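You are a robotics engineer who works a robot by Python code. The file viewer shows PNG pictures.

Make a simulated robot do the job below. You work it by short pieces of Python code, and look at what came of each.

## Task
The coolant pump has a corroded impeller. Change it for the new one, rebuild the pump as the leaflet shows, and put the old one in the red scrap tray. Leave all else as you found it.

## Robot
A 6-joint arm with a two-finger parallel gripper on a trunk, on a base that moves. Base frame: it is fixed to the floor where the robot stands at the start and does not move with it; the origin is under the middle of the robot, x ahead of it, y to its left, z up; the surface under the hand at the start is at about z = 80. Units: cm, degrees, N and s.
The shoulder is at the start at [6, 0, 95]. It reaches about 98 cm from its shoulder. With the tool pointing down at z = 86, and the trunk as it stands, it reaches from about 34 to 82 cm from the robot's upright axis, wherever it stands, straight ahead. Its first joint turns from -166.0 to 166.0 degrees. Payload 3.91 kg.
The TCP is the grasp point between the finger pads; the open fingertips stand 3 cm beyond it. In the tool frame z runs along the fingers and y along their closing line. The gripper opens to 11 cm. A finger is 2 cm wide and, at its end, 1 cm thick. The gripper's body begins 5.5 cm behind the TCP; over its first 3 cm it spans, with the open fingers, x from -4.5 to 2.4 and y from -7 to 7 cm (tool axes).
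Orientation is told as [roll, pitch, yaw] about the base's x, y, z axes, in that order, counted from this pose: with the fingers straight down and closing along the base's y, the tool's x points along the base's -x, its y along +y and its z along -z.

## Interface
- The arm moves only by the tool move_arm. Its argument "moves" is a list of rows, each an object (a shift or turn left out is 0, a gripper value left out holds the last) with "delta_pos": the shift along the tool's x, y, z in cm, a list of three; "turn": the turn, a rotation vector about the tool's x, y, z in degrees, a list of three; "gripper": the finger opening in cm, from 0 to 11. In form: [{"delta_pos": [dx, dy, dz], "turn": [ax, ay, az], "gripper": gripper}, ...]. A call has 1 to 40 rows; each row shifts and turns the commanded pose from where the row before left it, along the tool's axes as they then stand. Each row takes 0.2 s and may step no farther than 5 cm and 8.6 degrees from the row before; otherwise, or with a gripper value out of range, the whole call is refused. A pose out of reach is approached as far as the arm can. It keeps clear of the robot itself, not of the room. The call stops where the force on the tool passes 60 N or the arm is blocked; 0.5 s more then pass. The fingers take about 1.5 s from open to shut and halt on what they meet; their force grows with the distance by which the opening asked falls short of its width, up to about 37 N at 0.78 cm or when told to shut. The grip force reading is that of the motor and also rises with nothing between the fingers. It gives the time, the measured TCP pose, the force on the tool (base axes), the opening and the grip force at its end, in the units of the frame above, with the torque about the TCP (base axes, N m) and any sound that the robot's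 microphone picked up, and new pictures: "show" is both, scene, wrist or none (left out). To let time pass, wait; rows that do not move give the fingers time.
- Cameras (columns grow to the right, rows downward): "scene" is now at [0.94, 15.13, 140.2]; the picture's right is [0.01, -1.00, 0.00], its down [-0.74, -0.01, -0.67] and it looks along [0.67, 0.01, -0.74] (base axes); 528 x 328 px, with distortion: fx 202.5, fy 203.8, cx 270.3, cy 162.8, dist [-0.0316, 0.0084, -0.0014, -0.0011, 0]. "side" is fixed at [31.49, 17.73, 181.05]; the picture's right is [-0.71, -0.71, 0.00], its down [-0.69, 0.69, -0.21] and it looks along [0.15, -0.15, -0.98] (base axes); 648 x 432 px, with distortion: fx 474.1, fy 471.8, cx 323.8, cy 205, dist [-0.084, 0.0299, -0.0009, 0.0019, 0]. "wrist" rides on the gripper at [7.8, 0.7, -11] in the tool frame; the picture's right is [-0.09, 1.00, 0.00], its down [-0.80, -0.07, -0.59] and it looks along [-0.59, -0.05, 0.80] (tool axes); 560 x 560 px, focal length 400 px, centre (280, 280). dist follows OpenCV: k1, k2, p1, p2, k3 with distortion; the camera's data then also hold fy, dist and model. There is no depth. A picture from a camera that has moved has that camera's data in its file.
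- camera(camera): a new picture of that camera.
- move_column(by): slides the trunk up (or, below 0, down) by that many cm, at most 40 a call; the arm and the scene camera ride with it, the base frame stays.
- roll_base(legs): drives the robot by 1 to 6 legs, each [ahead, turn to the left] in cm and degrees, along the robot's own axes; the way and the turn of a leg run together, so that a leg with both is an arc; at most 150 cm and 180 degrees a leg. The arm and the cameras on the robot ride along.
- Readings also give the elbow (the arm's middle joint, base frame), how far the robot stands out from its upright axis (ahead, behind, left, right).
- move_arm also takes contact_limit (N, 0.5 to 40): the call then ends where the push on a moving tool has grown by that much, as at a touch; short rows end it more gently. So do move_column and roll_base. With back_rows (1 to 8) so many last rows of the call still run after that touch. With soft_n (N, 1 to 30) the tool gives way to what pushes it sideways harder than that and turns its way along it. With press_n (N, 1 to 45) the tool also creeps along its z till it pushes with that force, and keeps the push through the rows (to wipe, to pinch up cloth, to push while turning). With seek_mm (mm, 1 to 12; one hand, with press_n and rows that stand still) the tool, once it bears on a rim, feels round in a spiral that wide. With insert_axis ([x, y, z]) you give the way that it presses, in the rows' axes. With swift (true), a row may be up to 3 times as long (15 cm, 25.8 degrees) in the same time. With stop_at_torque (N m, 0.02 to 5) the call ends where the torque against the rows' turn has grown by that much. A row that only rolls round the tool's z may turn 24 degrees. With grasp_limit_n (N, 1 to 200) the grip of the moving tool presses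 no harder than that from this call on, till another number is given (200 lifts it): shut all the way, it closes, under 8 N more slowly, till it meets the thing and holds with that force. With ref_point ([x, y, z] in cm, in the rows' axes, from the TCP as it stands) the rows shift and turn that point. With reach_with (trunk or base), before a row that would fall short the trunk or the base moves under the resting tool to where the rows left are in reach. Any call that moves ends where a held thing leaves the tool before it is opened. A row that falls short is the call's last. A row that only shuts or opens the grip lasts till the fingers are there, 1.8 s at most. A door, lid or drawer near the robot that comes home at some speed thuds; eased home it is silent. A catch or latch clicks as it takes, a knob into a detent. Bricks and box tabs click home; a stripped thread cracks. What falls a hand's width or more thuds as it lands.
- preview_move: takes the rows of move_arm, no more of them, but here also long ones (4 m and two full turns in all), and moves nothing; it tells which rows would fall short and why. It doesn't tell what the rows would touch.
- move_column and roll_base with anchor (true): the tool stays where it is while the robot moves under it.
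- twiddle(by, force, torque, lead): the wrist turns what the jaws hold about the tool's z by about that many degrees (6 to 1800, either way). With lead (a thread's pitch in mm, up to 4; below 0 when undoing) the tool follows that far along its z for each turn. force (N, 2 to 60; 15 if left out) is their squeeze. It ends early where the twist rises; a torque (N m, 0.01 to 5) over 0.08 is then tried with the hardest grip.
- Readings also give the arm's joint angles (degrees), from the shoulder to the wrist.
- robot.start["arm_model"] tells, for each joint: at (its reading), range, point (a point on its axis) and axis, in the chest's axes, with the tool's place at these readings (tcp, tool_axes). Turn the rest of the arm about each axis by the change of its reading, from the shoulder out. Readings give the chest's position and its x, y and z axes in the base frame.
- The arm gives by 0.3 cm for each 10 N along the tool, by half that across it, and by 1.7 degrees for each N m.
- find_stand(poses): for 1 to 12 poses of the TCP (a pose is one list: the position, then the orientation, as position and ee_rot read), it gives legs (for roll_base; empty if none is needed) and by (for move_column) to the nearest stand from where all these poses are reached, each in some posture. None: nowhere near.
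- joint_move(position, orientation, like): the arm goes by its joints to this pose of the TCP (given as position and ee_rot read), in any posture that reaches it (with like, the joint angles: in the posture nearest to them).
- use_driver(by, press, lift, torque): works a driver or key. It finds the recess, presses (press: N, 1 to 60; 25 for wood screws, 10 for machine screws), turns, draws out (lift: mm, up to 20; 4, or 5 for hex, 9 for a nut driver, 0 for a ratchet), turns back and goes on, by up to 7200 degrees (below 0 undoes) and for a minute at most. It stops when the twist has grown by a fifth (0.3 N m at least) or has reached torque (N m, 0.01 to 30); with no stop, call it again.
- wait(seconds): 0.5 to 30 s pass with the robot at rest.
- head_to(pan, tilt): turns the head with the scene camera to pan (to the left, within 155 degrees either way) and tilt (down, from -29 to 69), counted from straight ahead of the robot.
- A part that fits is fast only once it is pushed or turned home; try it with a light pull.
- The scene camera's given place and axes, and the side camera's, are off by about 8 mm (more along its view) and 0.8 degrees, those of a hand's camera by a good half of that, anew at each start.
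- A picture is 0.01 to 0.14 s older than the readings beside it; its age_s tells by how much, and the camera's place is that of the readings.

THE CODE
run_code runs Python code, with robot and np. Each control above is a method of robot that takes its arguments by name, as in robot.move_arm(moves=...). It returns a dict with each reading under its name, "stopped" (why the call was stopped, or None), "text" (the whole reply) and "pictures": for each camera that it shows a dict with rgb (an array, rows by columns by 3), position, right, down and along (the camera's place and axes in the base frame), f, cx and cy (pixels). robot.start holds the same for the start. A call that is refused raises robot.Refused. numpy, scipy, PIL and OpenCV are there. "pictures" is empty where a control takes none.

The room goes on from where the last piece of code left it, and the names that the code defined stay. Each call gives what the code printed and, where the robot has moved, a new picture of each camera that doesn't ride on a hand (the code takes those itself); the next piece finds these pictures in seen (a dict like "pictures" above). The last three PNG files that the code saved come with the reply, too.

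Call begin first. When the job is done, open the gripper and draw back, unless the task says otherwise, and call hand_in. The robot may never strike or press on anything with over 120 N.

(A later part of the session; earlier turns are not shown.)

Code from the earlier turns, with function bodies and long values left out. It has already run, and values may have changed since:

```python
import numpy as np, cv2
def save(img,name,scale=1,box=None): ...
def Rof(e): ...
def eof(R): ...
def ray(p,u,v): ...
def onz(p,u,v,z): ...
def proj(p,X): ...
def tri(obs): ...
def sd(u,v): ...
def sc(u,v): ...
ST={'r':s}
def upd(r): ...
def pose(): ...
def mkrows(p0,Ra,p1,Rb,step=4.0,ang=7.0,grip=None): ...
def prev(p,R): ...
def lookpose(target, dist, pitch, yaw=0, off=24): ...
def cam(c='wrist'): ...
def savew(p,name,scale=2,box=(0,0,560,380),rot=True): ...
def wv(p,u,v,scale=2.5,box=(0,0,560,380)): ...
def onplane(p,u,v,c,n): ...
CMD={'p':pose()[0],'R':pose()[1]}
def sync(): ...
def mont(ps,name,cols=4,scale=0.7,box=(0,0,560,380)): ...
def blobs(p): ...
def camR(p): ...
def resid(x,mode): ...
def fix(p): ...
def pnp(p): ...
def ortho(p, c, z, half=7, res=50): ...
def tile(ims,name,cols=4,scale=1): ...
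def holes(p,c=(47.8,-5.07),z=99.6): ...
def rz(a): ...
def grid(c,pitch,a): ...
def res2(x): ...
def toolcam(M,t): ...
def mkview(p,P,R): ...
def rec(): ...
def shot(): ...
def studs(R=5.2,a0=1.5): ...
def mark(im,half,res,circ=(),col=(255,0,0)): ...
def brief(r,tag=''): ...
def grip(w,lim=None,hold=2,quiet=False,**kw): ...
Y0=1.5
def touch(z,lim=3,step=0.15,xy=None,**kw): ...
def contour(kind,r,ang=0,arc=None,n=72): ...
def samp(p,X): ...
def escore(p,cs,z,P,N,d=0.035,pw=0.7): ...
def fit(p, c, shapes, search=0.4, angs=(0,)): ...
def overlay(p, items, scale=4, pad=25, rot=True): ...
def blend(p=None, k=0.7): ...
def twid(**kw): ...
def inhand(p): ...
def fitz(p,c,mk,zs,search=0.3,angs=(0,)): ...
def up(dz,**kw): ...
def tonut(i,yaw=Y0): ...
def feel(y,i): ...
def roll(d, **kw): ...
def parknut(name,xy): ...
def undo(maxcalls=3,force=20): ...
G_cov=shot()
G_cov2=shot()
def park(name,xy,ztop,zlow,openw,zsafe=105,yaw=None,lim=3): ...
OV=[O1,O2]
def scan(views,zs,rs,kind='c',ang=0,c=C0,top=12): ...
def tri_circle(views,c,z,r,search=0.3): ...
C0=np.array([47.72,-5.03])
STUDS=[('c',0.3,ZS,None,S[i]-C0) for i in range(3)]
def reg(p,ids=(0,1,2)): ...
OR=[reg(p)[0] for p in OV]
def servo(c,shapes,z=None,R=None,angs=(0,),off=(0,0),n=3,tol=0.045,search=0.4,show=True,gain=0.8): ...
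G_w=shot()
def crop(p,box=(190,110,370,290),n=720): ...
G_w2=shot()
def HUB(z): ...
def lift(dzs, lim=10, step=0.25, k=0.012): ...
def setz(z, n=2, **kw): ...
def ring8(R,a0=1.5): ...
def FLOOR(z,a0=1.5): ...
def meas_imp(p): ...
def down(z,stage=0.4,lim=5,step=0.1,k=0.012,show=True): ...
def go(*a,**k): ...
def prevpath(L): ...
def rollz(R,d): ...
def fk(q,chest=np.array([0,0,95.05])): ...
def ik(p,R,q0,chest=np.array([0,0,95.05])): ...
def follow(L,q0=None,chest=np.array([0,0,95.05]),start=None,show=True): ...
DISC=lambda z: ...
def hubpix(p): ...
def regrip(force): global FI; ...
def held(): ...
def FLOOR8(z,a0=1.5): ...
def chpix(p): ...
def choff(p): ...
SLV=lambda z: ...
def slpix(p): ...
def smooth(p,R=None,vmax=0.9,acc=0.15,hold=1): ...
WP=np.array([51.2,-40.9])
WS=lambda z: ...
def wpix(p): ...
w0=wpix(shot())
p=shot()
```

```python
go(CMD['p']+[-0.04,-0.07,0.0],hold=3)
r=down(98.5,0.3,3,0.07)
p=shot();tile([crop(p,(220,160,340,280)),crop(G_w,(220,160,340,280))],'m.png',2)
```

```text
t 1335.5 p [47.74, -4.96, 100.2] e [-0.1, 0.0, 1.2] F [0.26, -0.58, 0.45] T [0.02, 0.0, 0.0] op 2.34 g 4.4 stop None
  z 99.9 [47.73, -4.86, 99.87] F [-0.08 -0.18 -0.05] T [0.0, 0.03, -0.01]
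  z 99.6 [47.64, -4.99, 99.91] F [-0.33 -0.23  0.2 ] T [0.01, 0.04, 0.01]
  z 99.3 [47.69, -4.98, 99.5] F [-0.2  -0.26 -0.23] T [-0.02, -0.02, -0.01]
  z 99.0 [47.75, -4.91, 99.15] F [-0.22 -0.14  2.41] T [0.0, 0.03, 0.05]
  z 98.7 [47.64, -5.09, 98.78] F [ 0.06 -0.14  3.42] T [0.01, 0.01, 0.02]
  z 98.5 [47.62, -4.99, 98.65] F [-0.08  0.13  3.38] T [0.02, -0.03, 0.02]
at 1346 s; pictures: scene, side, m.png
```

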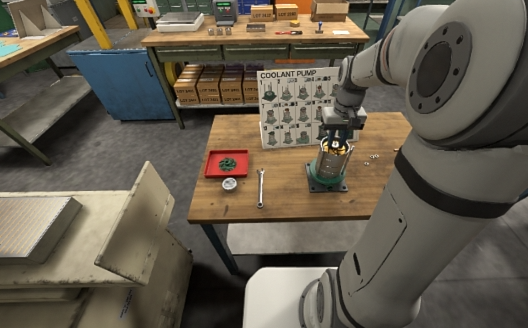

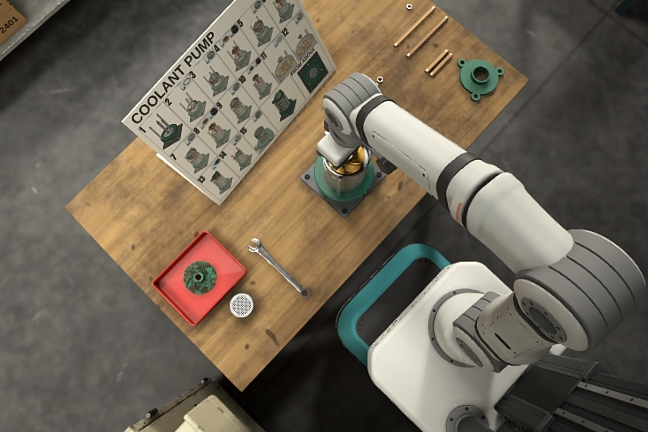

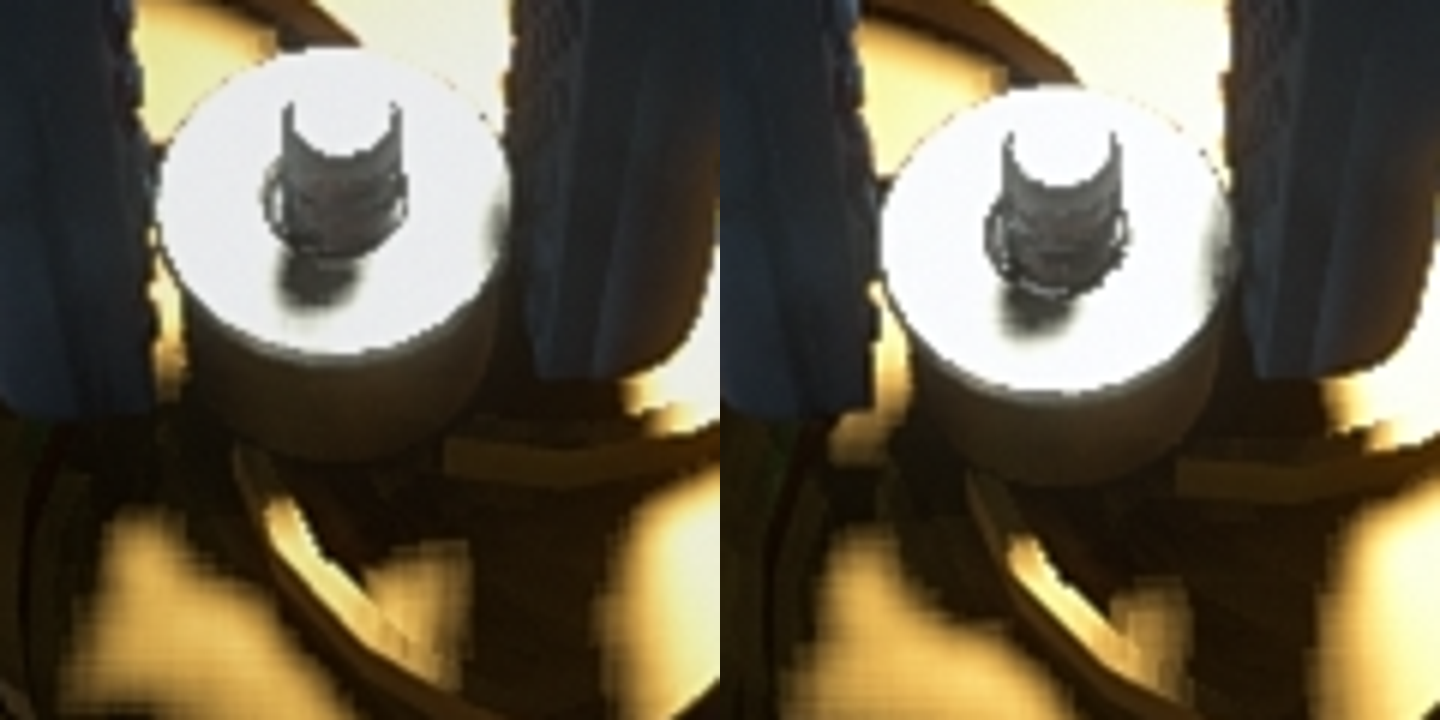

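```python
grip(3.3,quiet=True);up(3,step=0.5,contact_limit=5,hold=2,quiet=True);p=shot();blend(p)
save(crop(p,(220,130,340,250)),'w0.png')
go([*C0,104],[0,0,Y0],quiet=True,grip=2.4)
TN=lambda z:[('h',0.65,z),('c',0.4,z)]
def picknut(xy,yaw0=Y0,search=0.6,zt=83.12,force=20):
    go([*xy,102.5],[0,0,yaw0],quiet=True,grip=2.4);go([*xy,86],step=2.5,hold=2,quiet=True);p=shot();blend(p)
    c,a,v=fit(p,xy,TN(80.58),search,range(0,60,4));y=yaw0+((a-90-yaw0+30)%60-30);print('nut',c,a,v,'yaw',y)
    go([*c,85],[0,0,y],hold=2,quiet=True)
    cc,a,p=servo(c,TN(80.58),None,None,angs=np.arange(y+81,y+100,3))
    y=y+((a-90-y+30)%60-30)
    go([*c,83.8],[0,0,y],step=0.4,contact_limit=3,quiet=True)
    r=touch(82.5,lim=2.5,step=0.08);assert r['stopped'];zt=r['position'][2]
    up(0.2,quiet=True,hold=1);grip(0,force,hold=4);zg=ST['r']['position'][2]
    smooth([*c,85]);p=shot();print('in hand',npix(p),'zg',zg,'table touch',zt);held();return p
def npix(p,z=-2.5):
    c,a,v=fit(inhand(p),(0,0),TN(z),0.4,range(84,97,3));return c,a,round(float(v),1)
p=picknut((54,-22.5));save(crop(p,(230,170,330,270),600),'w.png')
```

```text
nut [ 53.9  -22.39] 31.0 27.680946 yaw 1.0
 servo 0 fit [ 54.   -22.48] 91.0 27.8 d [ 0.07 -0.11] dz 0.04 [-0.18 -0.08  1.18]
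 servo 1 fit [ 54.03 -22.42] 92.0 28.2 d [0.04 0.01] dz 0.0 [-0.16 -0.1   1.2 ]
 t 1358.9 p [53.92, -22.53, 82.98] e [-0.1, -0.1, 1.8] F [-0.6, -0.8, 0.8] T [0.0, -0.01, 0.01] op 2.44 g 0.1 stop stopped in row 14: the force on the tool changed by as much as was asked; the commanded pose now lies on the row's line, as far along as the tool got
   >> stopped in row 14: the force on the tool changed by as much as was asked; the commanded pose now lies on the row's line, as far along as the tool got
grip t 1361.3 p [54.08, -22.55, 83.26] e [0.0, 0.0, 1.8] F [0.2, 0.07, -0.05] T [0.0, -0.02, -0.04] op 1.26 g 17.7 stop None
in hand (array([-0.07, -0.  ]), np.float64(90.0), 25.5) zg 83.26 table touch 82.98
at 1363 s; pictures: scene, side, w0.png, o.png, w.png
```

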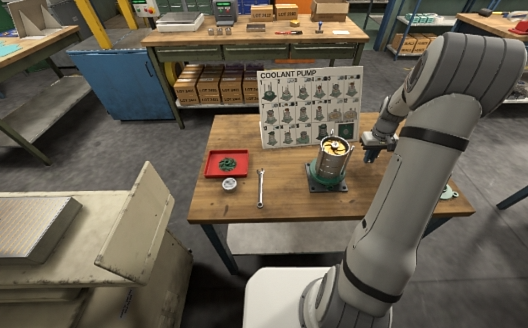

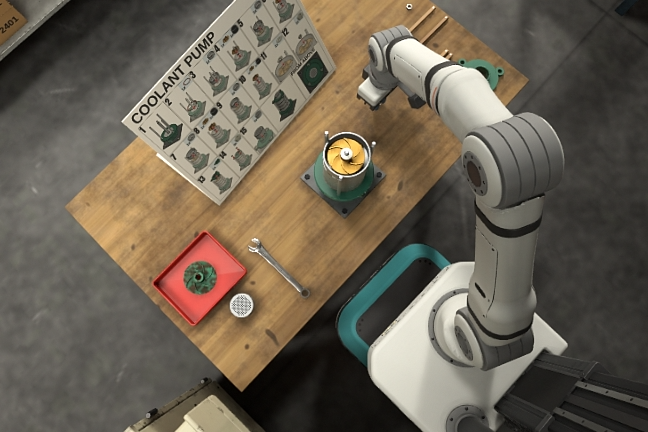

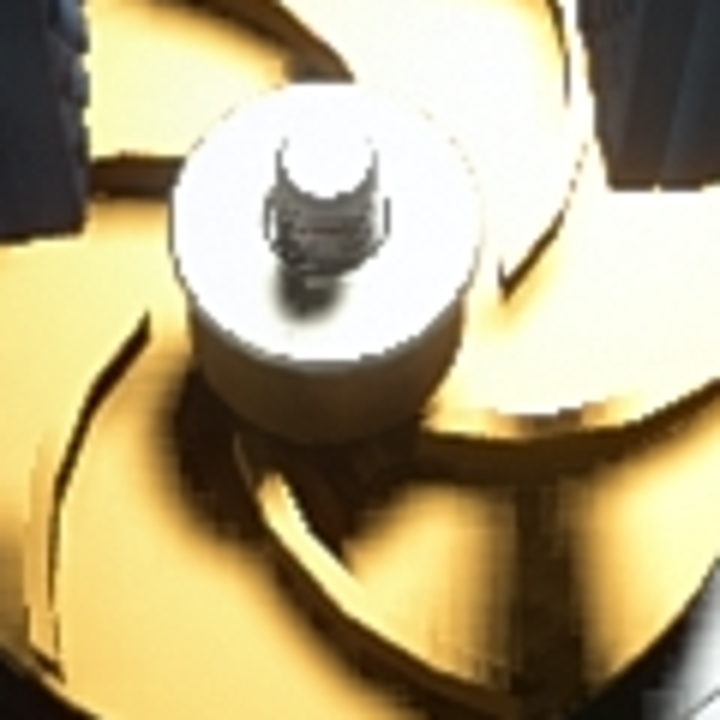

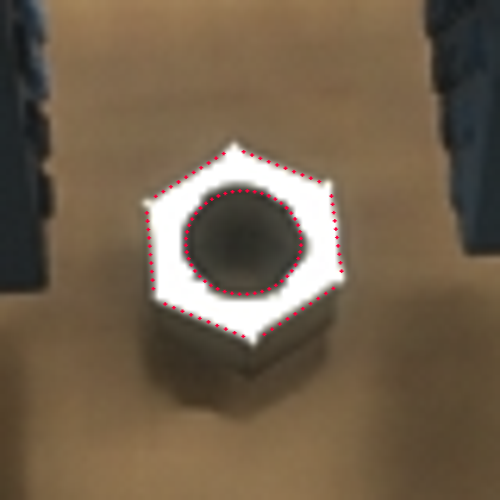

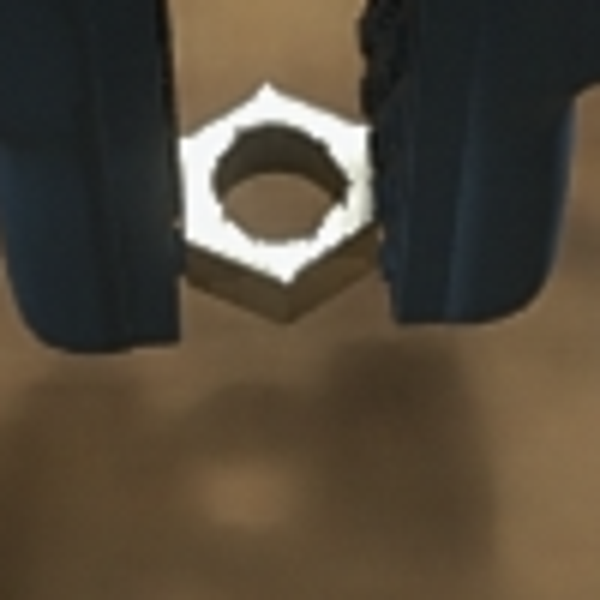

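```python
def carry(wps,chk):
    for wp,R in wps:
        smooth(wp,R,vmax=1.3,acc=0.25);held()
    print('carried',chk(shot()))
carry([([54,-22.5,102.5],None),([*C0,102.5],[0,0,Y0]),([*C0,102.0],[0,0,121.5])],npix)
blend();smooth([*C0,101.3],[0,0,121.5])
cc,a,p=servo(C0,STUDS,None,[0,0,121.5],n=4,off=(0.03,0))
p0=shot()
r=down(99.8,0.3,3,0.07)
p=shot();print(npix(p));tile([crop(p0,(230,170,330,270),600),crop(p,(230,170,330,270),600)],'m.png',2)
```

```text
carried (array([-0.06,  0.01]), np.float64(93.0), 20.4)
 servo 0 fit [47.71 -5.06] 0 24.1 d [-0.19  0.17] dz -0.01 [  0.09  -0.07 121.47]
 servo 1 fit [47.76 -5.03] 0 22.7 d [-0.03 -0.05] dz -0.09 [  0.15  -0.06 121.47]
 servo 2 fit [47.77 -5.03] 0 22.2 d [-0.02 -0.04] dz -0.09 [  0.15  -0.06 121.42]
 servo 3 fit [47.74 -5.  ] 0 23.5 d [ 0.06 -0.03] dz -0.0 [  0.05  -0.08 121.43]
  z 100.96 [47.63, -4.99, 100.94] F [-0.04 -0.22 -0.08] T [-0.04, -0.01, -0.01]
  z 100.66 [47.54, -4.97, 100.72] F [ 0.51  0.44 -0.1 ] T [-0.03, -0.01, 0.02]
  z 100.36 [47.49, -4.98, 100.52] F [ 2.45 -0.45  0.33] T [-0.03, -0.08, 0.03]
 t 1387.9 p [47.63, -4.97, 100.26] e [0.1, -0.1, 121.4] F [-0.4, -0.4, 0.2] T [0.03, -0.04, -0.02] op 1.26 g 16.8 stop stopped in row 5: the force on the tool changed by as much as was asked; the commanded pose now lies on the row's line, as far along as the tool got
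   >> stopped in row 5: the force on the tool changed by as much as was asked; the commanded pose now lies on the row's line, as far along as the tool got
(array([-0.1 , -0.05]), np.float64(90.0), 21.9)
at 1388 s; pictures: scene, side, o.png, m.png
```

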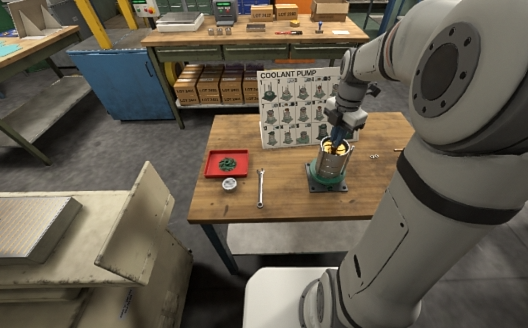

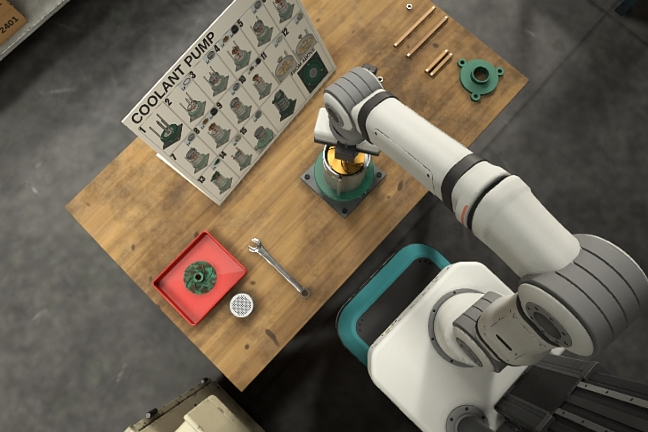

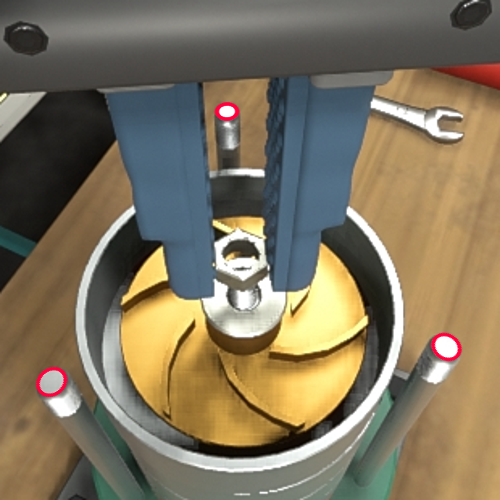

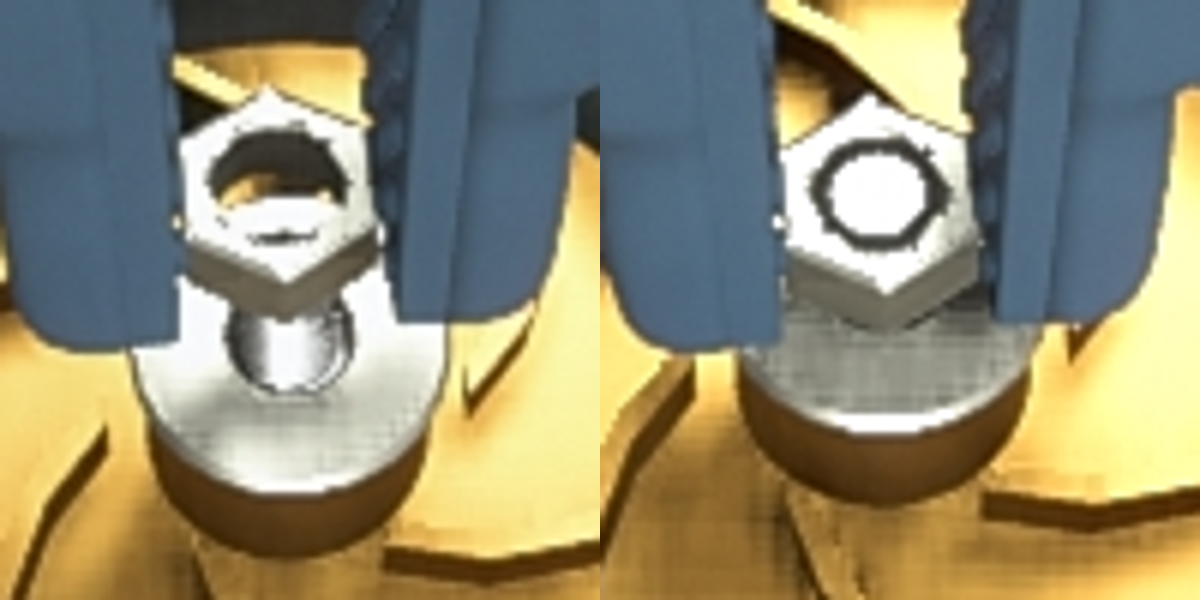

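```python
def screw_stroke(deg,extra=0.05):
    n=int(np.ceil(deg/10));dz=0.125*deg/360+extra
    rows=[{'delta_pos':[0,0,dz/n],'turn':[0,0,deg/n]} for i in range(n)]+[{}]*3
    r=upd(robot.move_arm(moves=rows));brief(r,'stroke')
    if r['stopped']: sync()
    else: CMD['R']=rollz(CMD['R'],deg);CMD['p']=CMD['p']+[0,0,-dz]
    return r
screw_stroke(120);screw_stroke(120,0.0)
p=shot()
r=up(0.2,step=0.05,contact_limit=6,hold=3)
p2=shot();tile([crop(p,(230,170,330,270),600),crop(p2,(230,170,330,270),600)],'m.png',2)
```

```text
stroke t 1391.0 p [47.71, -4.96, 100.08] e [-0.3, 0.0, 1.2] F [5.39, -3.47, 0.11] T [-0.07, -0.16, 0.04] op 1.26 g 17.3 stop None
stroke t 1394.1 p [47.58, -5.13, 100.21] e [0.1, 0.1, -118.8] F [1.52, -2.19, 0.71] T [-0.11, -0.03, -0.06] op 1.26 g 17.4 stop None
 t 1395.9 p [47.58, -5.13, 100.21] e [0.0, 0.1, -118.8] F [1.08, -2.38, -3.92] T [-0.06, -0.05, 0.03] op 1.26 g 17.2 stop None
at 1396 s; pictures: scene, side, m.png
```

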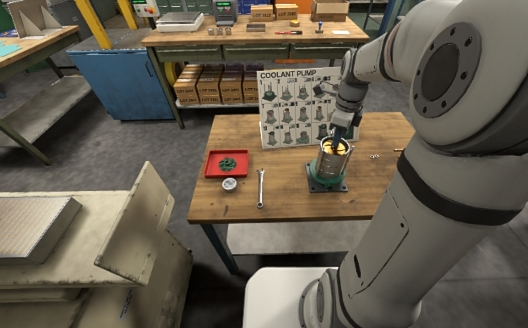

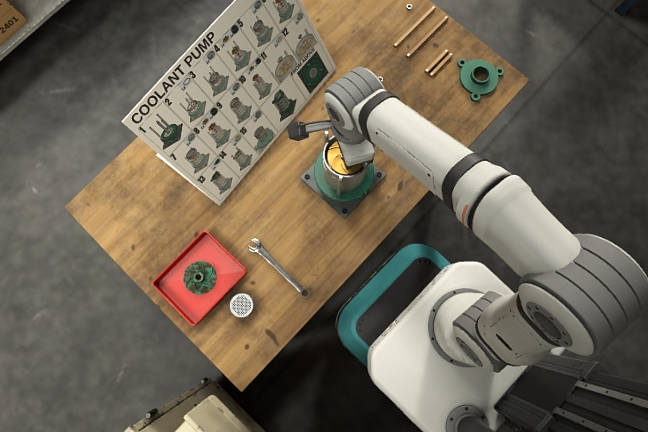

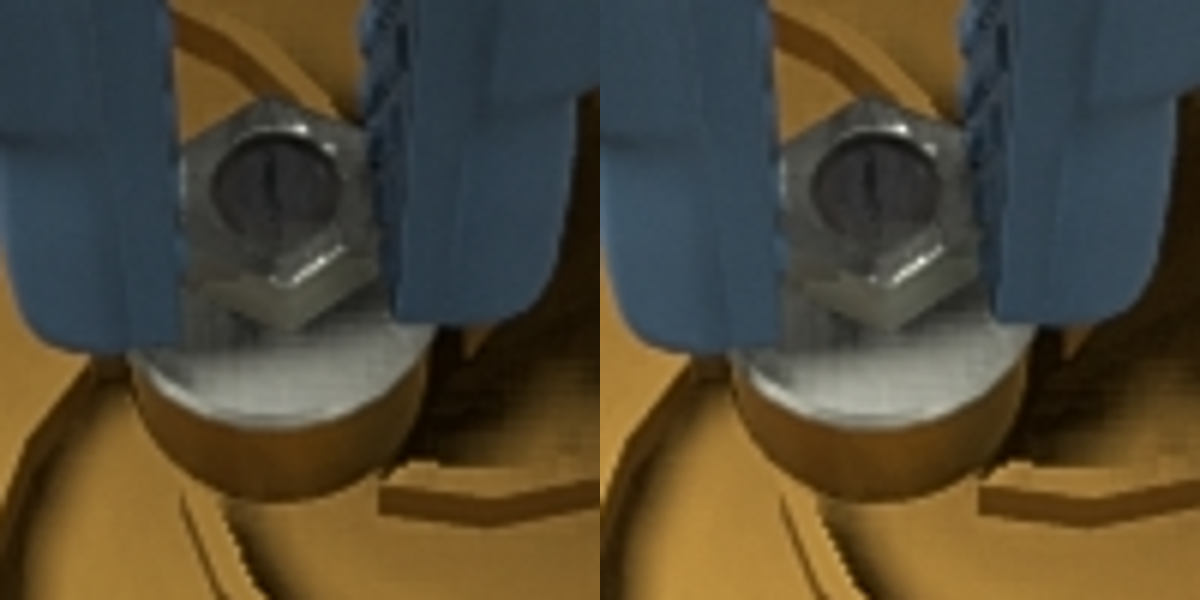

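```python
go(CMD['p']+[0.02,-0.04,-0.2],hold=3)
grip(2.2,quiet=True);roll(120,quiet=True,hold=1)
def rundown(maxcalls=3,by=840):
    tot=0
    for k in range(maxcalls):
        r=twid(by=by,force=20,lead=1.25);sync();tot+=r['fingers rolled']
        if r['stopped'] or r['fingers rolled']<by-50 and 'twist' in r['text']:break
        y=eof(CMD['R'])[2]
        if y<-60: roll(120,quiet=True)
    print('total',tot);return r
r=rundown(2)
p=shot();save(crop(p,(220,160,340,280)),'w.png')
```

```text
t 1396.8 p [47.58, -5.13, 100.21] e [0.1, 0.1, -118.8] F [1.17, -2.74, 0.82] T [-0.08, -0.03, 0.02] op 1.26 g 17.5 stop None
twiddle t 1447.9 p [47.54, -5.06, 99.7] e [-0.4, -0.7, -118.8] F [-0.04, 0.09, 0.17] T [-0.02, -0.06, 0.0] op 2.15 g 0.0 stop None
   >> fingers rolled: 840.0
   >> strokes: 6
twiddle t 1476.7 p [47.65, -5.06, 99.75] e [0.8, -0.1, -131.9] F [0.16, 0.07, 0.11] T [0.01, 0.0, -0.03] op 2.15 g 0.0 stop it turns too hard, or the strokes slip, at about 0.14 N m
   >> fingers rolled: 300.0
   >> strokes: 4
   >> stopped: it turns too hard, or the strokes slip, at about 0.14 N m
total 1140.0
at 1477 s; pictures: scene, side, w.png
```

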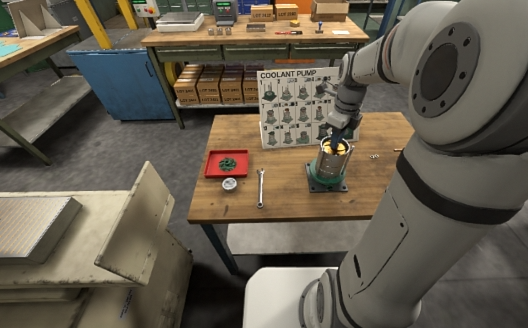

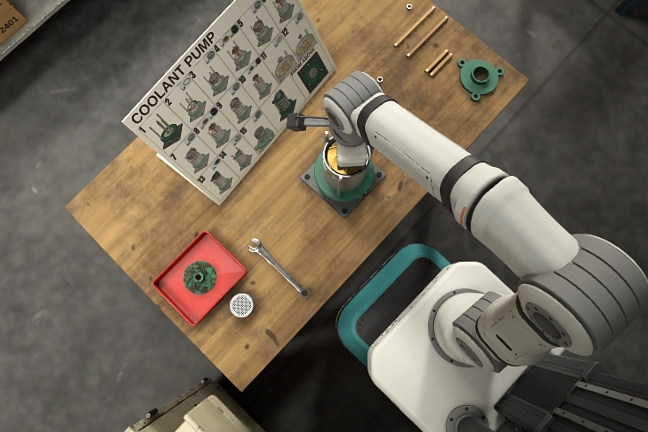

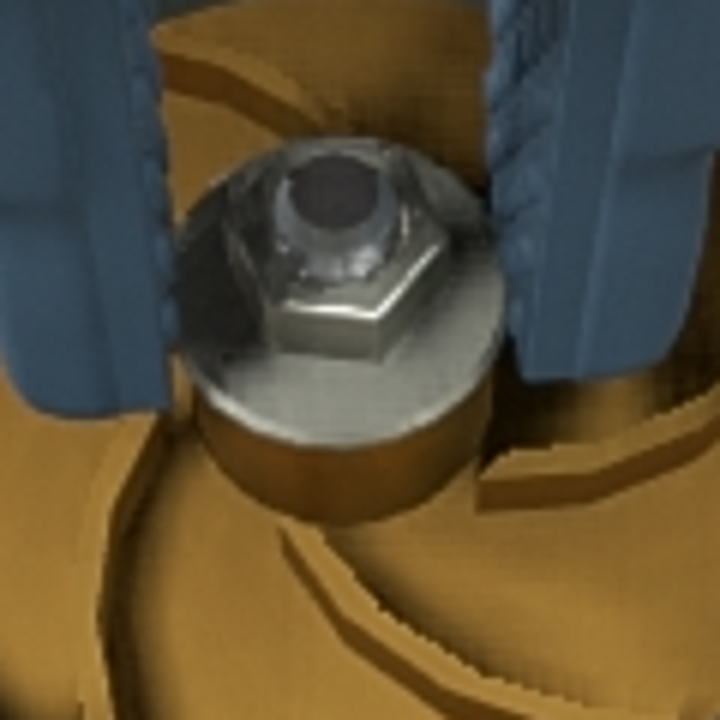

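```python
up(2.3,step=0.6,quiet=True);go([*C0,102],[0,0,-60],quiet=True,grip=2.6);go([*C0,102],[0,0,Y0],hold=2,quiet=True);pa=shot();blend(pa)
go([C0[0]-4,C0[1],104],[0,-15,Y0],hold=2,quiet=True,grip=11);pb=shot()
go([*C0,102],[0,0,Y0],hold=2,quiet=True,grip=2.6)
def nutstate(views,c,zs,ids=(0,1,2)):
    vs=[reg(q,ids)[0] for q in views]
    L=[(np.mean([escore(q,c,z,*contour('h',0.65,a))[0] for q in vs]),z,a) for z in zs for a in np.arange(60,120,1.5)]
    return [(round(float(v),1),round(float(z),2),float(a)) for v,z,a in sorted(L,reverse=True)[:3]]
print('now',nutstate([pa,pb],C0,np.arange(97.0,97.6,0.04)));print('before',nutstate([OV[0],OV[2]],C0,np.arange(97.0,97.6,0.04)))
tile([crop(pb,(235,170,335,270),600),crop(OV[2],(235,170,335,270),600)],'m.png',2)
```

```text
now [(13.2, 97.2, 93.0), (13.1, 97.2, 94.5), (13.1, 97.2, 91.5)]
before [(11.9, 97.2, 90.0), (11.9, 97.2, 91.5), (11.8, 97.2, 93.0)]
at 1486 s; pictures: scene, side, m.png
```

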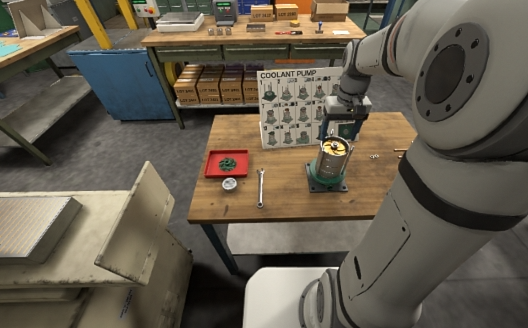

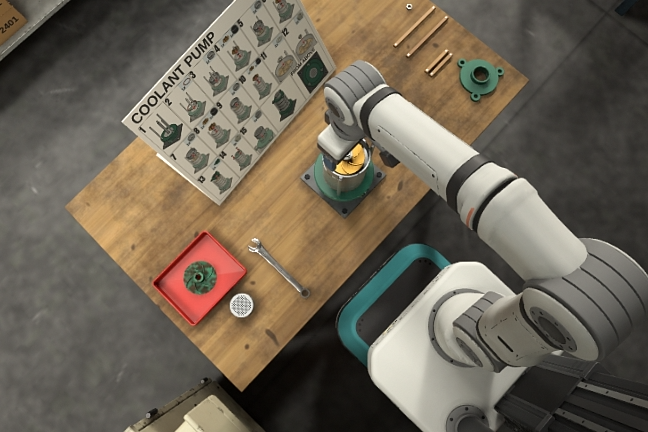

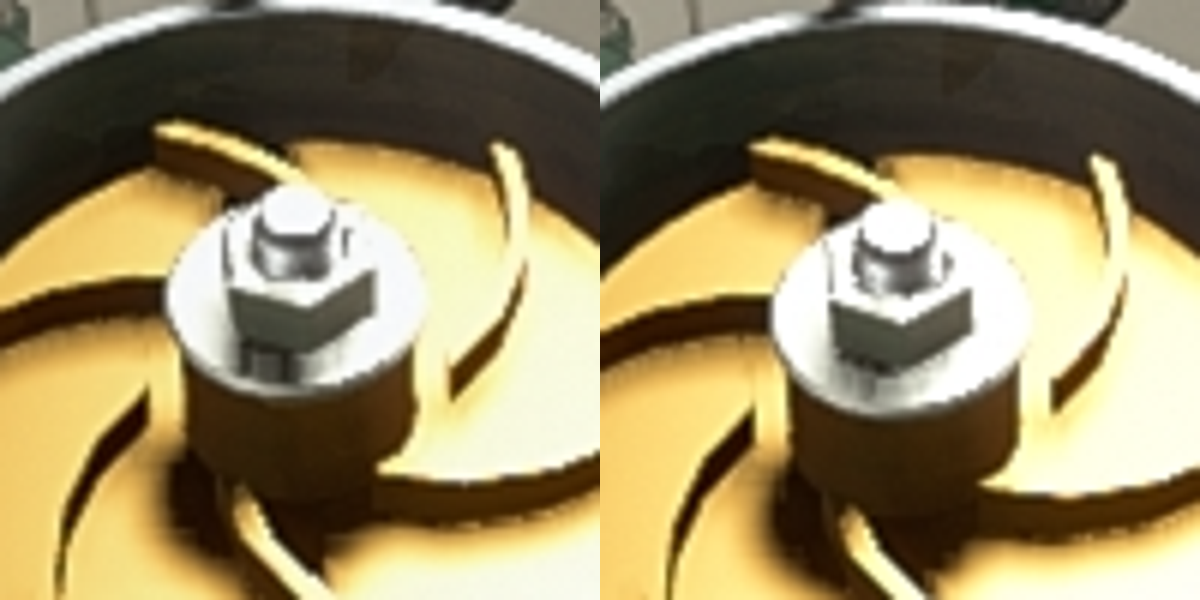

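```python
SNUT=[('h',0.65,97.2),('c',0.3,97.65)]
def snug(c,shapes,ztcp,yaw0=Y0,tmax=0.3,steps=(2,4,6,8,11,14,18,22)):
    cc,a,p=servo(c,shapes,None,[0,0,yaw0],angs=np.arange(yaw0+60,yaw0+120,3),n=3)
    y=yaw0+((a-90-yaw0+30)%60-30)
    go([*c,ztcp+0.6],[0,0,y],step=0.5,contact_limit=4,quiet=True);setz(ztcp,step=0.15,contact_limit=3)
    r=grip(0,200,hold=3);op0=r['opening']
    for d in steps:
        r=go(None,[0,0,y-d],hold=3,quiet=True);print('  turn',d,'yaw',r['ee_rot'][2],'Tz',r['wrist_torque'][2],'op',r['opening'],'F',r['mean force'],[l for l in r['text'].split('\n') if 'heard' in l])
        if abs(r['wrist_torque'][2])>tmax or r['opening']>op0+0.12:break
    grip(2.4,quiet=True);up(2.2,step=0.6,quiet=True);go(None,[0,0,yaw0],hold=2,quiet=True);p=shot();blend(p)
    c2,a2,v=fit(p,c,shapes,0.4,np.arange(yaw0+60,yaw0+120,3));print('angle before',a,'after',a2)
    return p
p=snug(C0,SNUT,99.68);save(crop(p,(220,140,340,260)),'w.png')
```

```text
servo 0 fit [47.3  -4.97] 109.5 11.3 d [-0.42  0.08] dz -0.07 [-0.04  0.09  1.59]
 servo 1 fit [47.67 -4.95] 95.5 12.7 d [ 0.42 -0.06] dz -0.14 [-0.01  0.09  1.57]
 servo 2 fit [47.62 -4.92] 92.5 12.7 d [-0.06  0.04] dz 0.01 [-0.04  0.09  1.52]
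setz t 1491.5 p [47.73, -5.05, 99.61] e [0.0, 0.1, 2.6] F [-0.01, 0.16, -0.38] T [0.02, 0.0, 0.03] op 2.64 g 0.1 stop None
grip t 1492.9 p [47.74, -5.04, 99.59] e [-0.1, 0.1, 2.7] F [-0.05, -0.04, 1.16] T [-0.12, 0.03, 0.09] op 1.24 g 36.8 stop None
  turn 2 yaw 0.4 Tz 0.05 op 1.24 F [-0.48, -0.16, 2.11] []
  turn 4 yaw -1.5 Tz 0.08 op 1.24 F [-0.22, -0.57, 1.91] []
  turn 6 yaw -3.4 Tz 0.09 op 1.24 F [-0.36, -0.04, 1.73] []
  turn 8 yaw -5.4 Tz 0.08 op 1.24 F [-0.39, -0.25, 1.62] []
  turn 11 yaw -8.3 Tz 0.1 op 1.24 F [-0.25, -0.33, 1.53] []
  turn 14 yaw -11.5 Tz 0.08 op 1.24 F [-0.57, -0.3, -0.16] []
  turn 18 yaw -15.7 Tz 0.11 op 1.24 F [-0.91, -0.15, -1.88] []
  turn 22 yaw -19.3 Tz 0.12 op 1.24 F [-1.51, 0.09, -2.4] []
angle before 92.5 after 103.5
at 1505 s; pictures: scene, side, o.png, w.png
```

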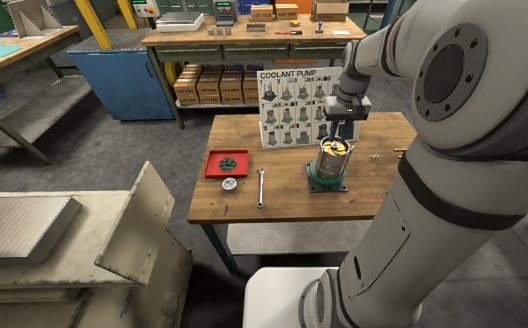

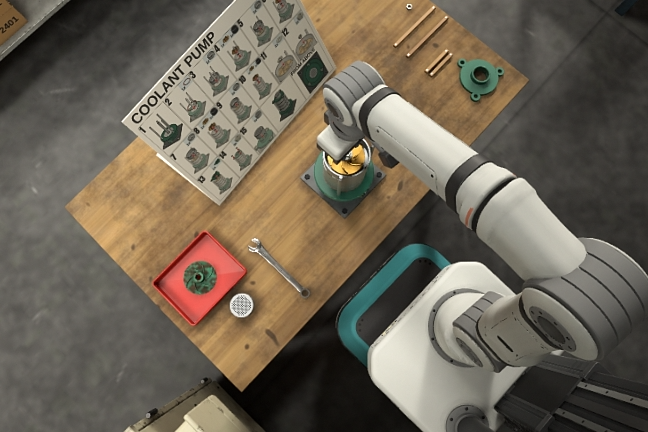

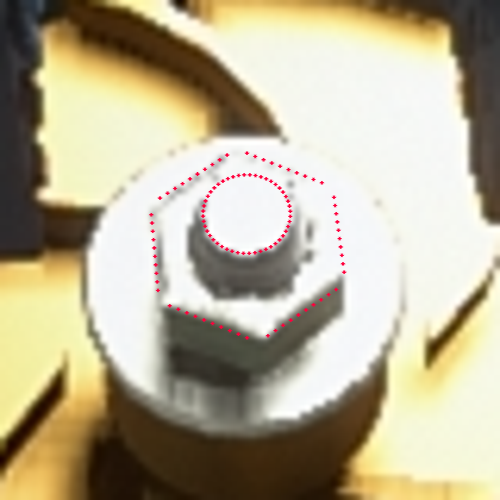

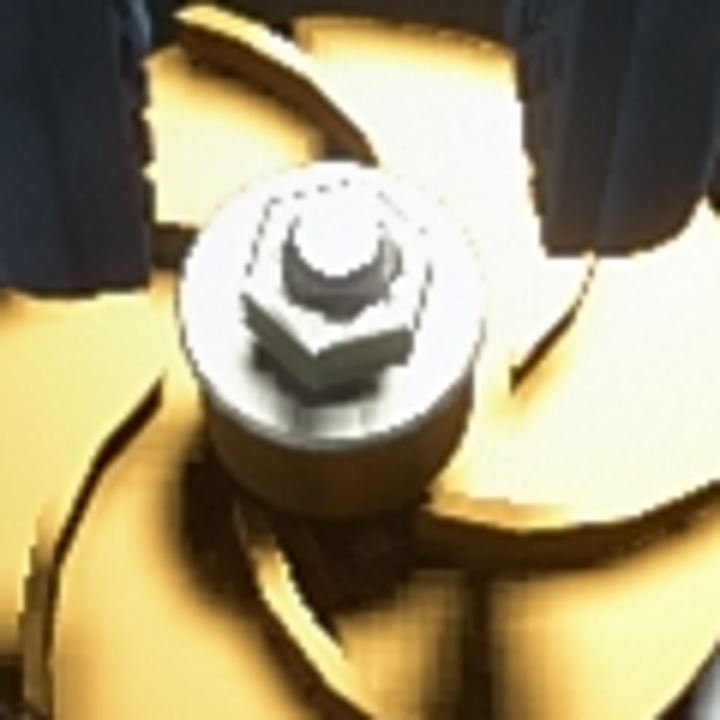

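```python
def tighten(y,ztcp,c,tmax=0.27,maxdeg=120,stepd=8):
    go([*c,ztcp+0.6],[0,0,y],step=0.5,contact_limit=4,quiet=True);setz(ztcp,step=0.15,contact_limit=3)
    r=grip(0,200,hold=3);op0=r['opening'];log=[]
    for d in range(stepd,maxdeg+1,stepd):
        r=go(CMD['p']-[0,0,0.125*stepd/360],[0,0,y-d],ang=4,hold=2,quiet=True)
        T=[r['wrist_torque'][2]]+[robot.wait(seconds=0.5)['wrist_torque'][2] for k in range(2)]
        snd=[l for l in r['text'].split('\n') if 'heard' in l]
        print('  turn',d,'yaw',r['ee_rot'][2],'Tz',round(np.mean(T),3),'op',r['opening'],'F',r['mean force'],snd)
        if np.mean(T)>tmax or r['opening']>op0+0.08 or snd:break
    return y-d
go([*C0,101.5],[0,0,42],hold=2,quiet=True)
cc,a,p=servo(C0,STUDS,None,None,n=2)
yend=tighten(42,99.66,C0)
save(crop(shot(),(220,160,340,280)),'w.png')
```

```text
servo 0 fit [47.73 -4.96] 0 19.1 d [-0.03  0.  ] dz -0.01 [-0.17  0.05 41.92]
setz t 1508.8 p [47.65, -5.02, 99.56] e [-0.1, 0.2, 41.8] F [-0.01, -0.01, 0.04] T [0.03, 0.01, 0.0] op 2.42 g 0.0 stop None
grip t 1510.2 p [47.64, -5.04, 99.55] e [0.0, 0.1, 41.8] F [-0.2, -0.39, 0.84] T [-0.02, 0.0, 0.04] op 1.22 g 36.8 stop None
  turn 8 yaw 34.1 Tz 0.093 op 1.22 F [-0.67, 3.16, 0.31] []
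  turn 16 yaw 26.2 Tz 0.103 op 1.23 F [-0.54, 3.51, -2.18] []
  turn 24 yaw 18.2 Tz 0.15 op 1.21 F [-0.48, 0.37, -4.77] []
  turn 32 yaw 10.2 Tz 0.15 op 1.2 F [-1.21, 2.76, 0.56] []
  turn 40 yaw 2.3 Tz 0.15 op 1.23 F [-1.49, 0.2, 1.06] []
  turn 48 yaw -5.7 Tz 0.187 op 1.23 F [-0.74, -0.23, 0.8] []
  turn 56 yaw -13.7 Tz 0.203 op 1.26 F [-0.8, -0.88, 1.16] []
  turn 64 yaw -21.6 Tz 0.177 op 1.29 F [-0.61, -0.33, 3.46] []
  turn 72 yaw -29.5 Tz 0.16 op 1.34 F [-0.89, -0.01, 3.89] []
at 1530 s; pictures: scene, side, o.png, w.png
```

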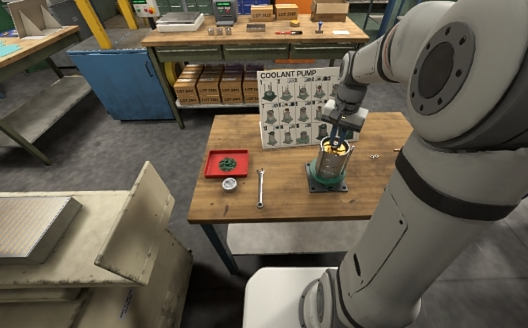

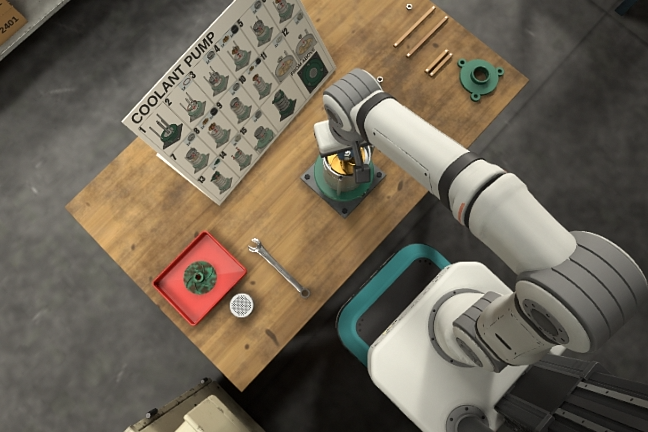

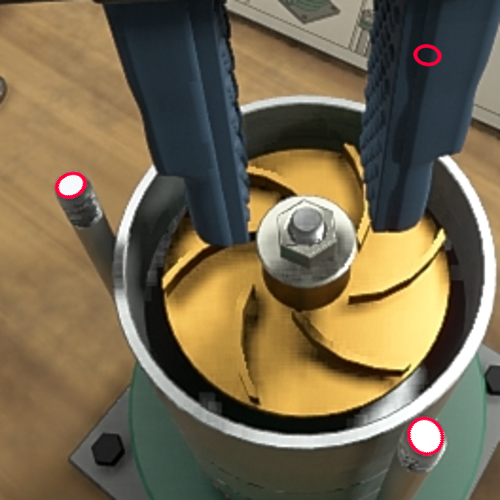

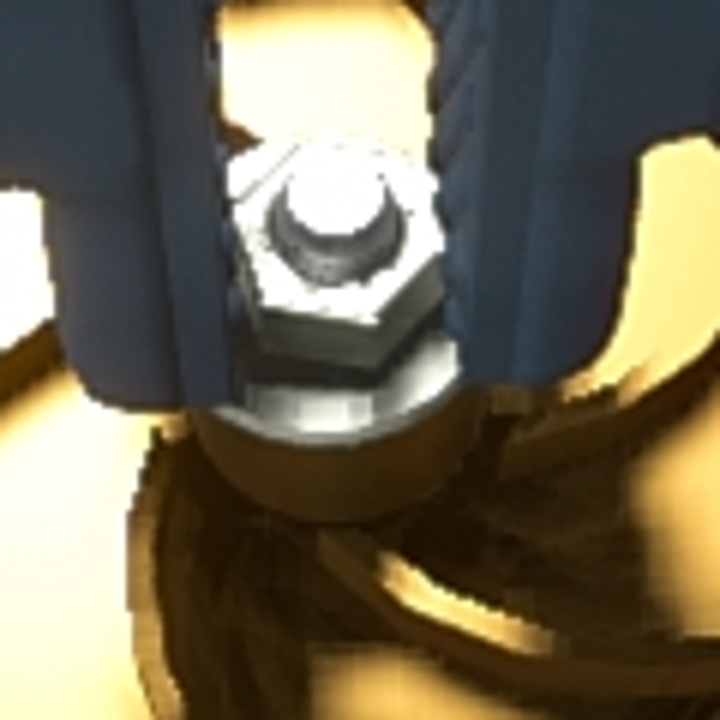

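```python
grip(2.6,quiet=True);up(3,step=0.6,quiet=True);go([*C0,104],[0,0,Y0],hold=2,quiet=True,grip=6);p=shot();blend(p);savew(p,'w0.png',3,(150,50,410,300))
CV=np.array([42.15,-44.9])
def COV(z,a0=1.5):  # z = top of plate
    return [('c',0.52,z,None,5.17*np.array([np.cos(np.radians(a0+120*k)),np.sin(np.radians(a0+120*k))])) for k in range(3)]+[('c',1.83,z+1.45)]
go([*CV,104],quiet=True);go([*CV,88],step=2.5,hold=2,quiet=True);blend()
p=shot();print([(a0,fit(p,CV,COV(80.72,a0),0.4)) for a0 in (0.5,1.5,2.5)])
cc,a,p=servo(CV,COV(80.72),None,[0,0,Y0])
go([*CV,84.7],step=0.6,contact_limit=4,quiet=True);setz(83.95,step=0.15,contact_limit=3)
grip(0,200,hold=4)
def cvpix(p):
    q=inhand(p);L=[(fit(q,(0,0),COV(-3.25,a0),0.25),a0) for a0 in (-1.5,-1,-0.5,0,0.5,1,1.5)];(c,a,v),a0=max(L,key=lambda t:t[0][2]);return c,a0,round(float(v),1)
print('before',cvpix(G_cov2),'now',cvpix(shot()))
smooth([*CV,85.5]);print(cvpix(shot()))
```

```text
[(0.5, (array([ 42.15, -44.97]), 0, np.float32(17.280178))), (1.5, (array([ 42.12, -44.99]), 0, np.float32(18.089024))), (2.5, (array([ 42.04, -44.98]), 0, np.float32(14.154145)))]
 servo 0 fit [ 42.12 -44.99] 0 18.2 d [ 0.   -0.14] dz 0.02 [-0.01  0.09  1.32]
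 servo 1 fit [ 42.11 -44.97] 0 17.4 d [-0.1  -0.03] dz -0.0 [0.08 0.12 1.27]
 servo 2 fit [ 42.05 -44.96] 0 18.1 d [-0.02 -0.02] dz -0.07 [0.07 0.16 1.26]
setz t 1545.5 p [42.12, -44.78, 83.93] e [0.1, 0.1, 1.3] F [-0.24, 0.04, 0.14] T [-0.03, 0.04, -0.02] op 6.0 g 0.0 stop None
grip t 1547.1 p [42.13, -44.79, 83.9] e [0.1, 0.2, 1.5] F [-0.13, 0.15, 0.6] T [0.09, 0.0, 0.0] op 4.34 g 37.1 stop None
before (array([-0.06, -0.03]), -0.5, 15.9) now (array([ 0.03, -0.05]), -0.5, 19.0)
(array([ 0.02, -0.05]), -0.5, 16.0)
at 1549 s; pictures: scene, side, w0.png, o.png
```

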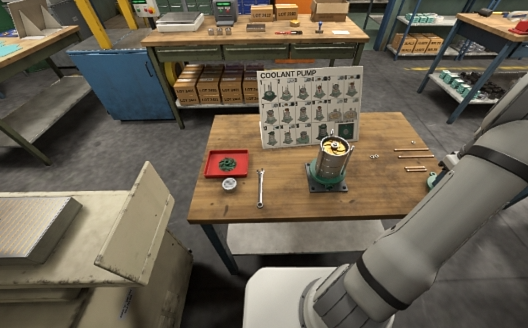

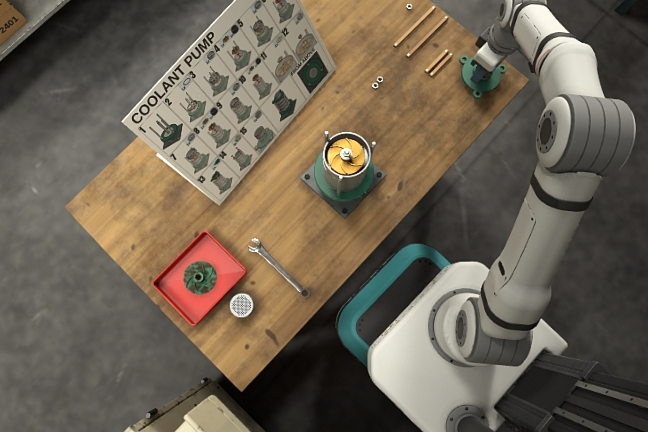

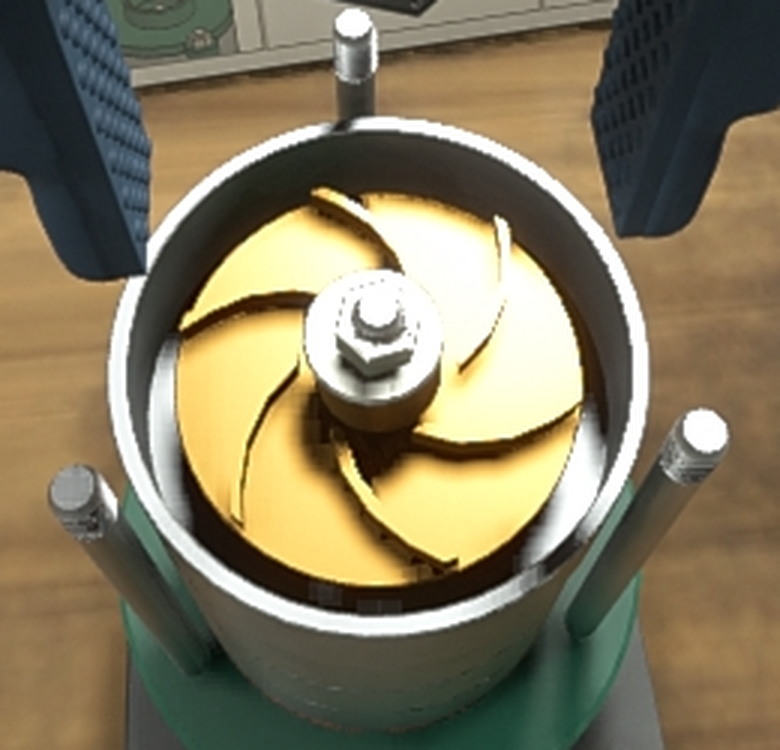

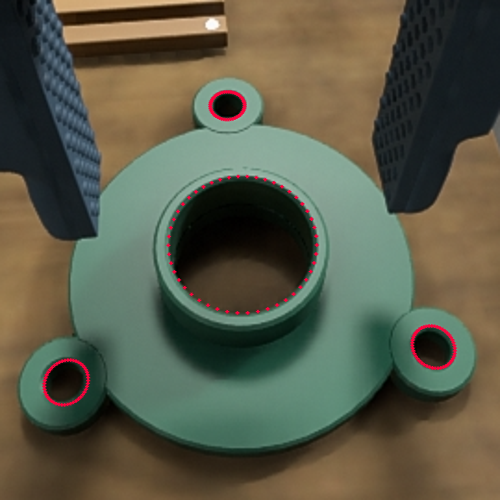

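```python
qa=OR[0];qb=OR[1]
BL,_=tri([(qa,460-320/3,330-915/3),(qb,460-324/3,330-876/3)]);BR,_=tri([(qa,460-779/3,330-868/3),(qb,460-757/3,330-831/3)]);print(BL,BR)
ZB=81.3
bl=[fit(qa,onz(qa,460-u/3,330-v/3,ZB)[:2],[('h',0.62,ZB)],0.3,range(0,60,5)) for u,v in ((320,915),(779,868))];print(bl)
BOLT=[('h',0.62,ZB,None,b[0]-C0) for b in bl];AB=bl[0][1]
def boff(p): 
    c,a,v=fit(p,C0,BOLT,0.5,(AB,));return c-(p['P']+p['Rt']@[0,0,3])[:2],round(float(v),1)
print('ref seated',boff(G_cov),G_cov['P'],eof(G_cov['Rt']),'studs',fit(G_cov,C0,STUDS)[0]-G_cov['P'][:2]);print('ref up',boff(G_cov2),G_cov2['P'])
carry([([42,-24,87],None),([42,-24,103.5],None),([*C0,103.5],[0,0,1.5])],cvpix)
p=shot();blend(p);smooth([*C0,102.75],[0,0,1.5]);p=shot();print(boff(p),p['P'],eof(p['Rt']))
savew(p,'w.png',2.5)
```

```text
[42.05  0.34 81.41] [ 42.33 -10.74  81.2 ]
[(array([42.07,  0.3 ]), np.float64(31.0), np.float32(11.017152)), (array([ 42.3 , -10.72]), np.float64(36.0), np.float32(11.731816))]
ref seated (array([-0.11, -0.06]), 11.5) [ 47.88  -4.95 100.4 ] [-0.08  0.08  1.28] studs [-0.08 -0.07]
ref up (array([-0.05, -0.06]), 10.6) [ 47.76  -4.89 103.89]
carried (array([-0.23,  0.02]), -0.5, 12.6)
(array([0.01, 0.09]), 11.0) [ 47.69  -5.09 102.86] [ 0.03 -0.27  1.55]
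at 1563 s; pictures: scene, side, w.png
```

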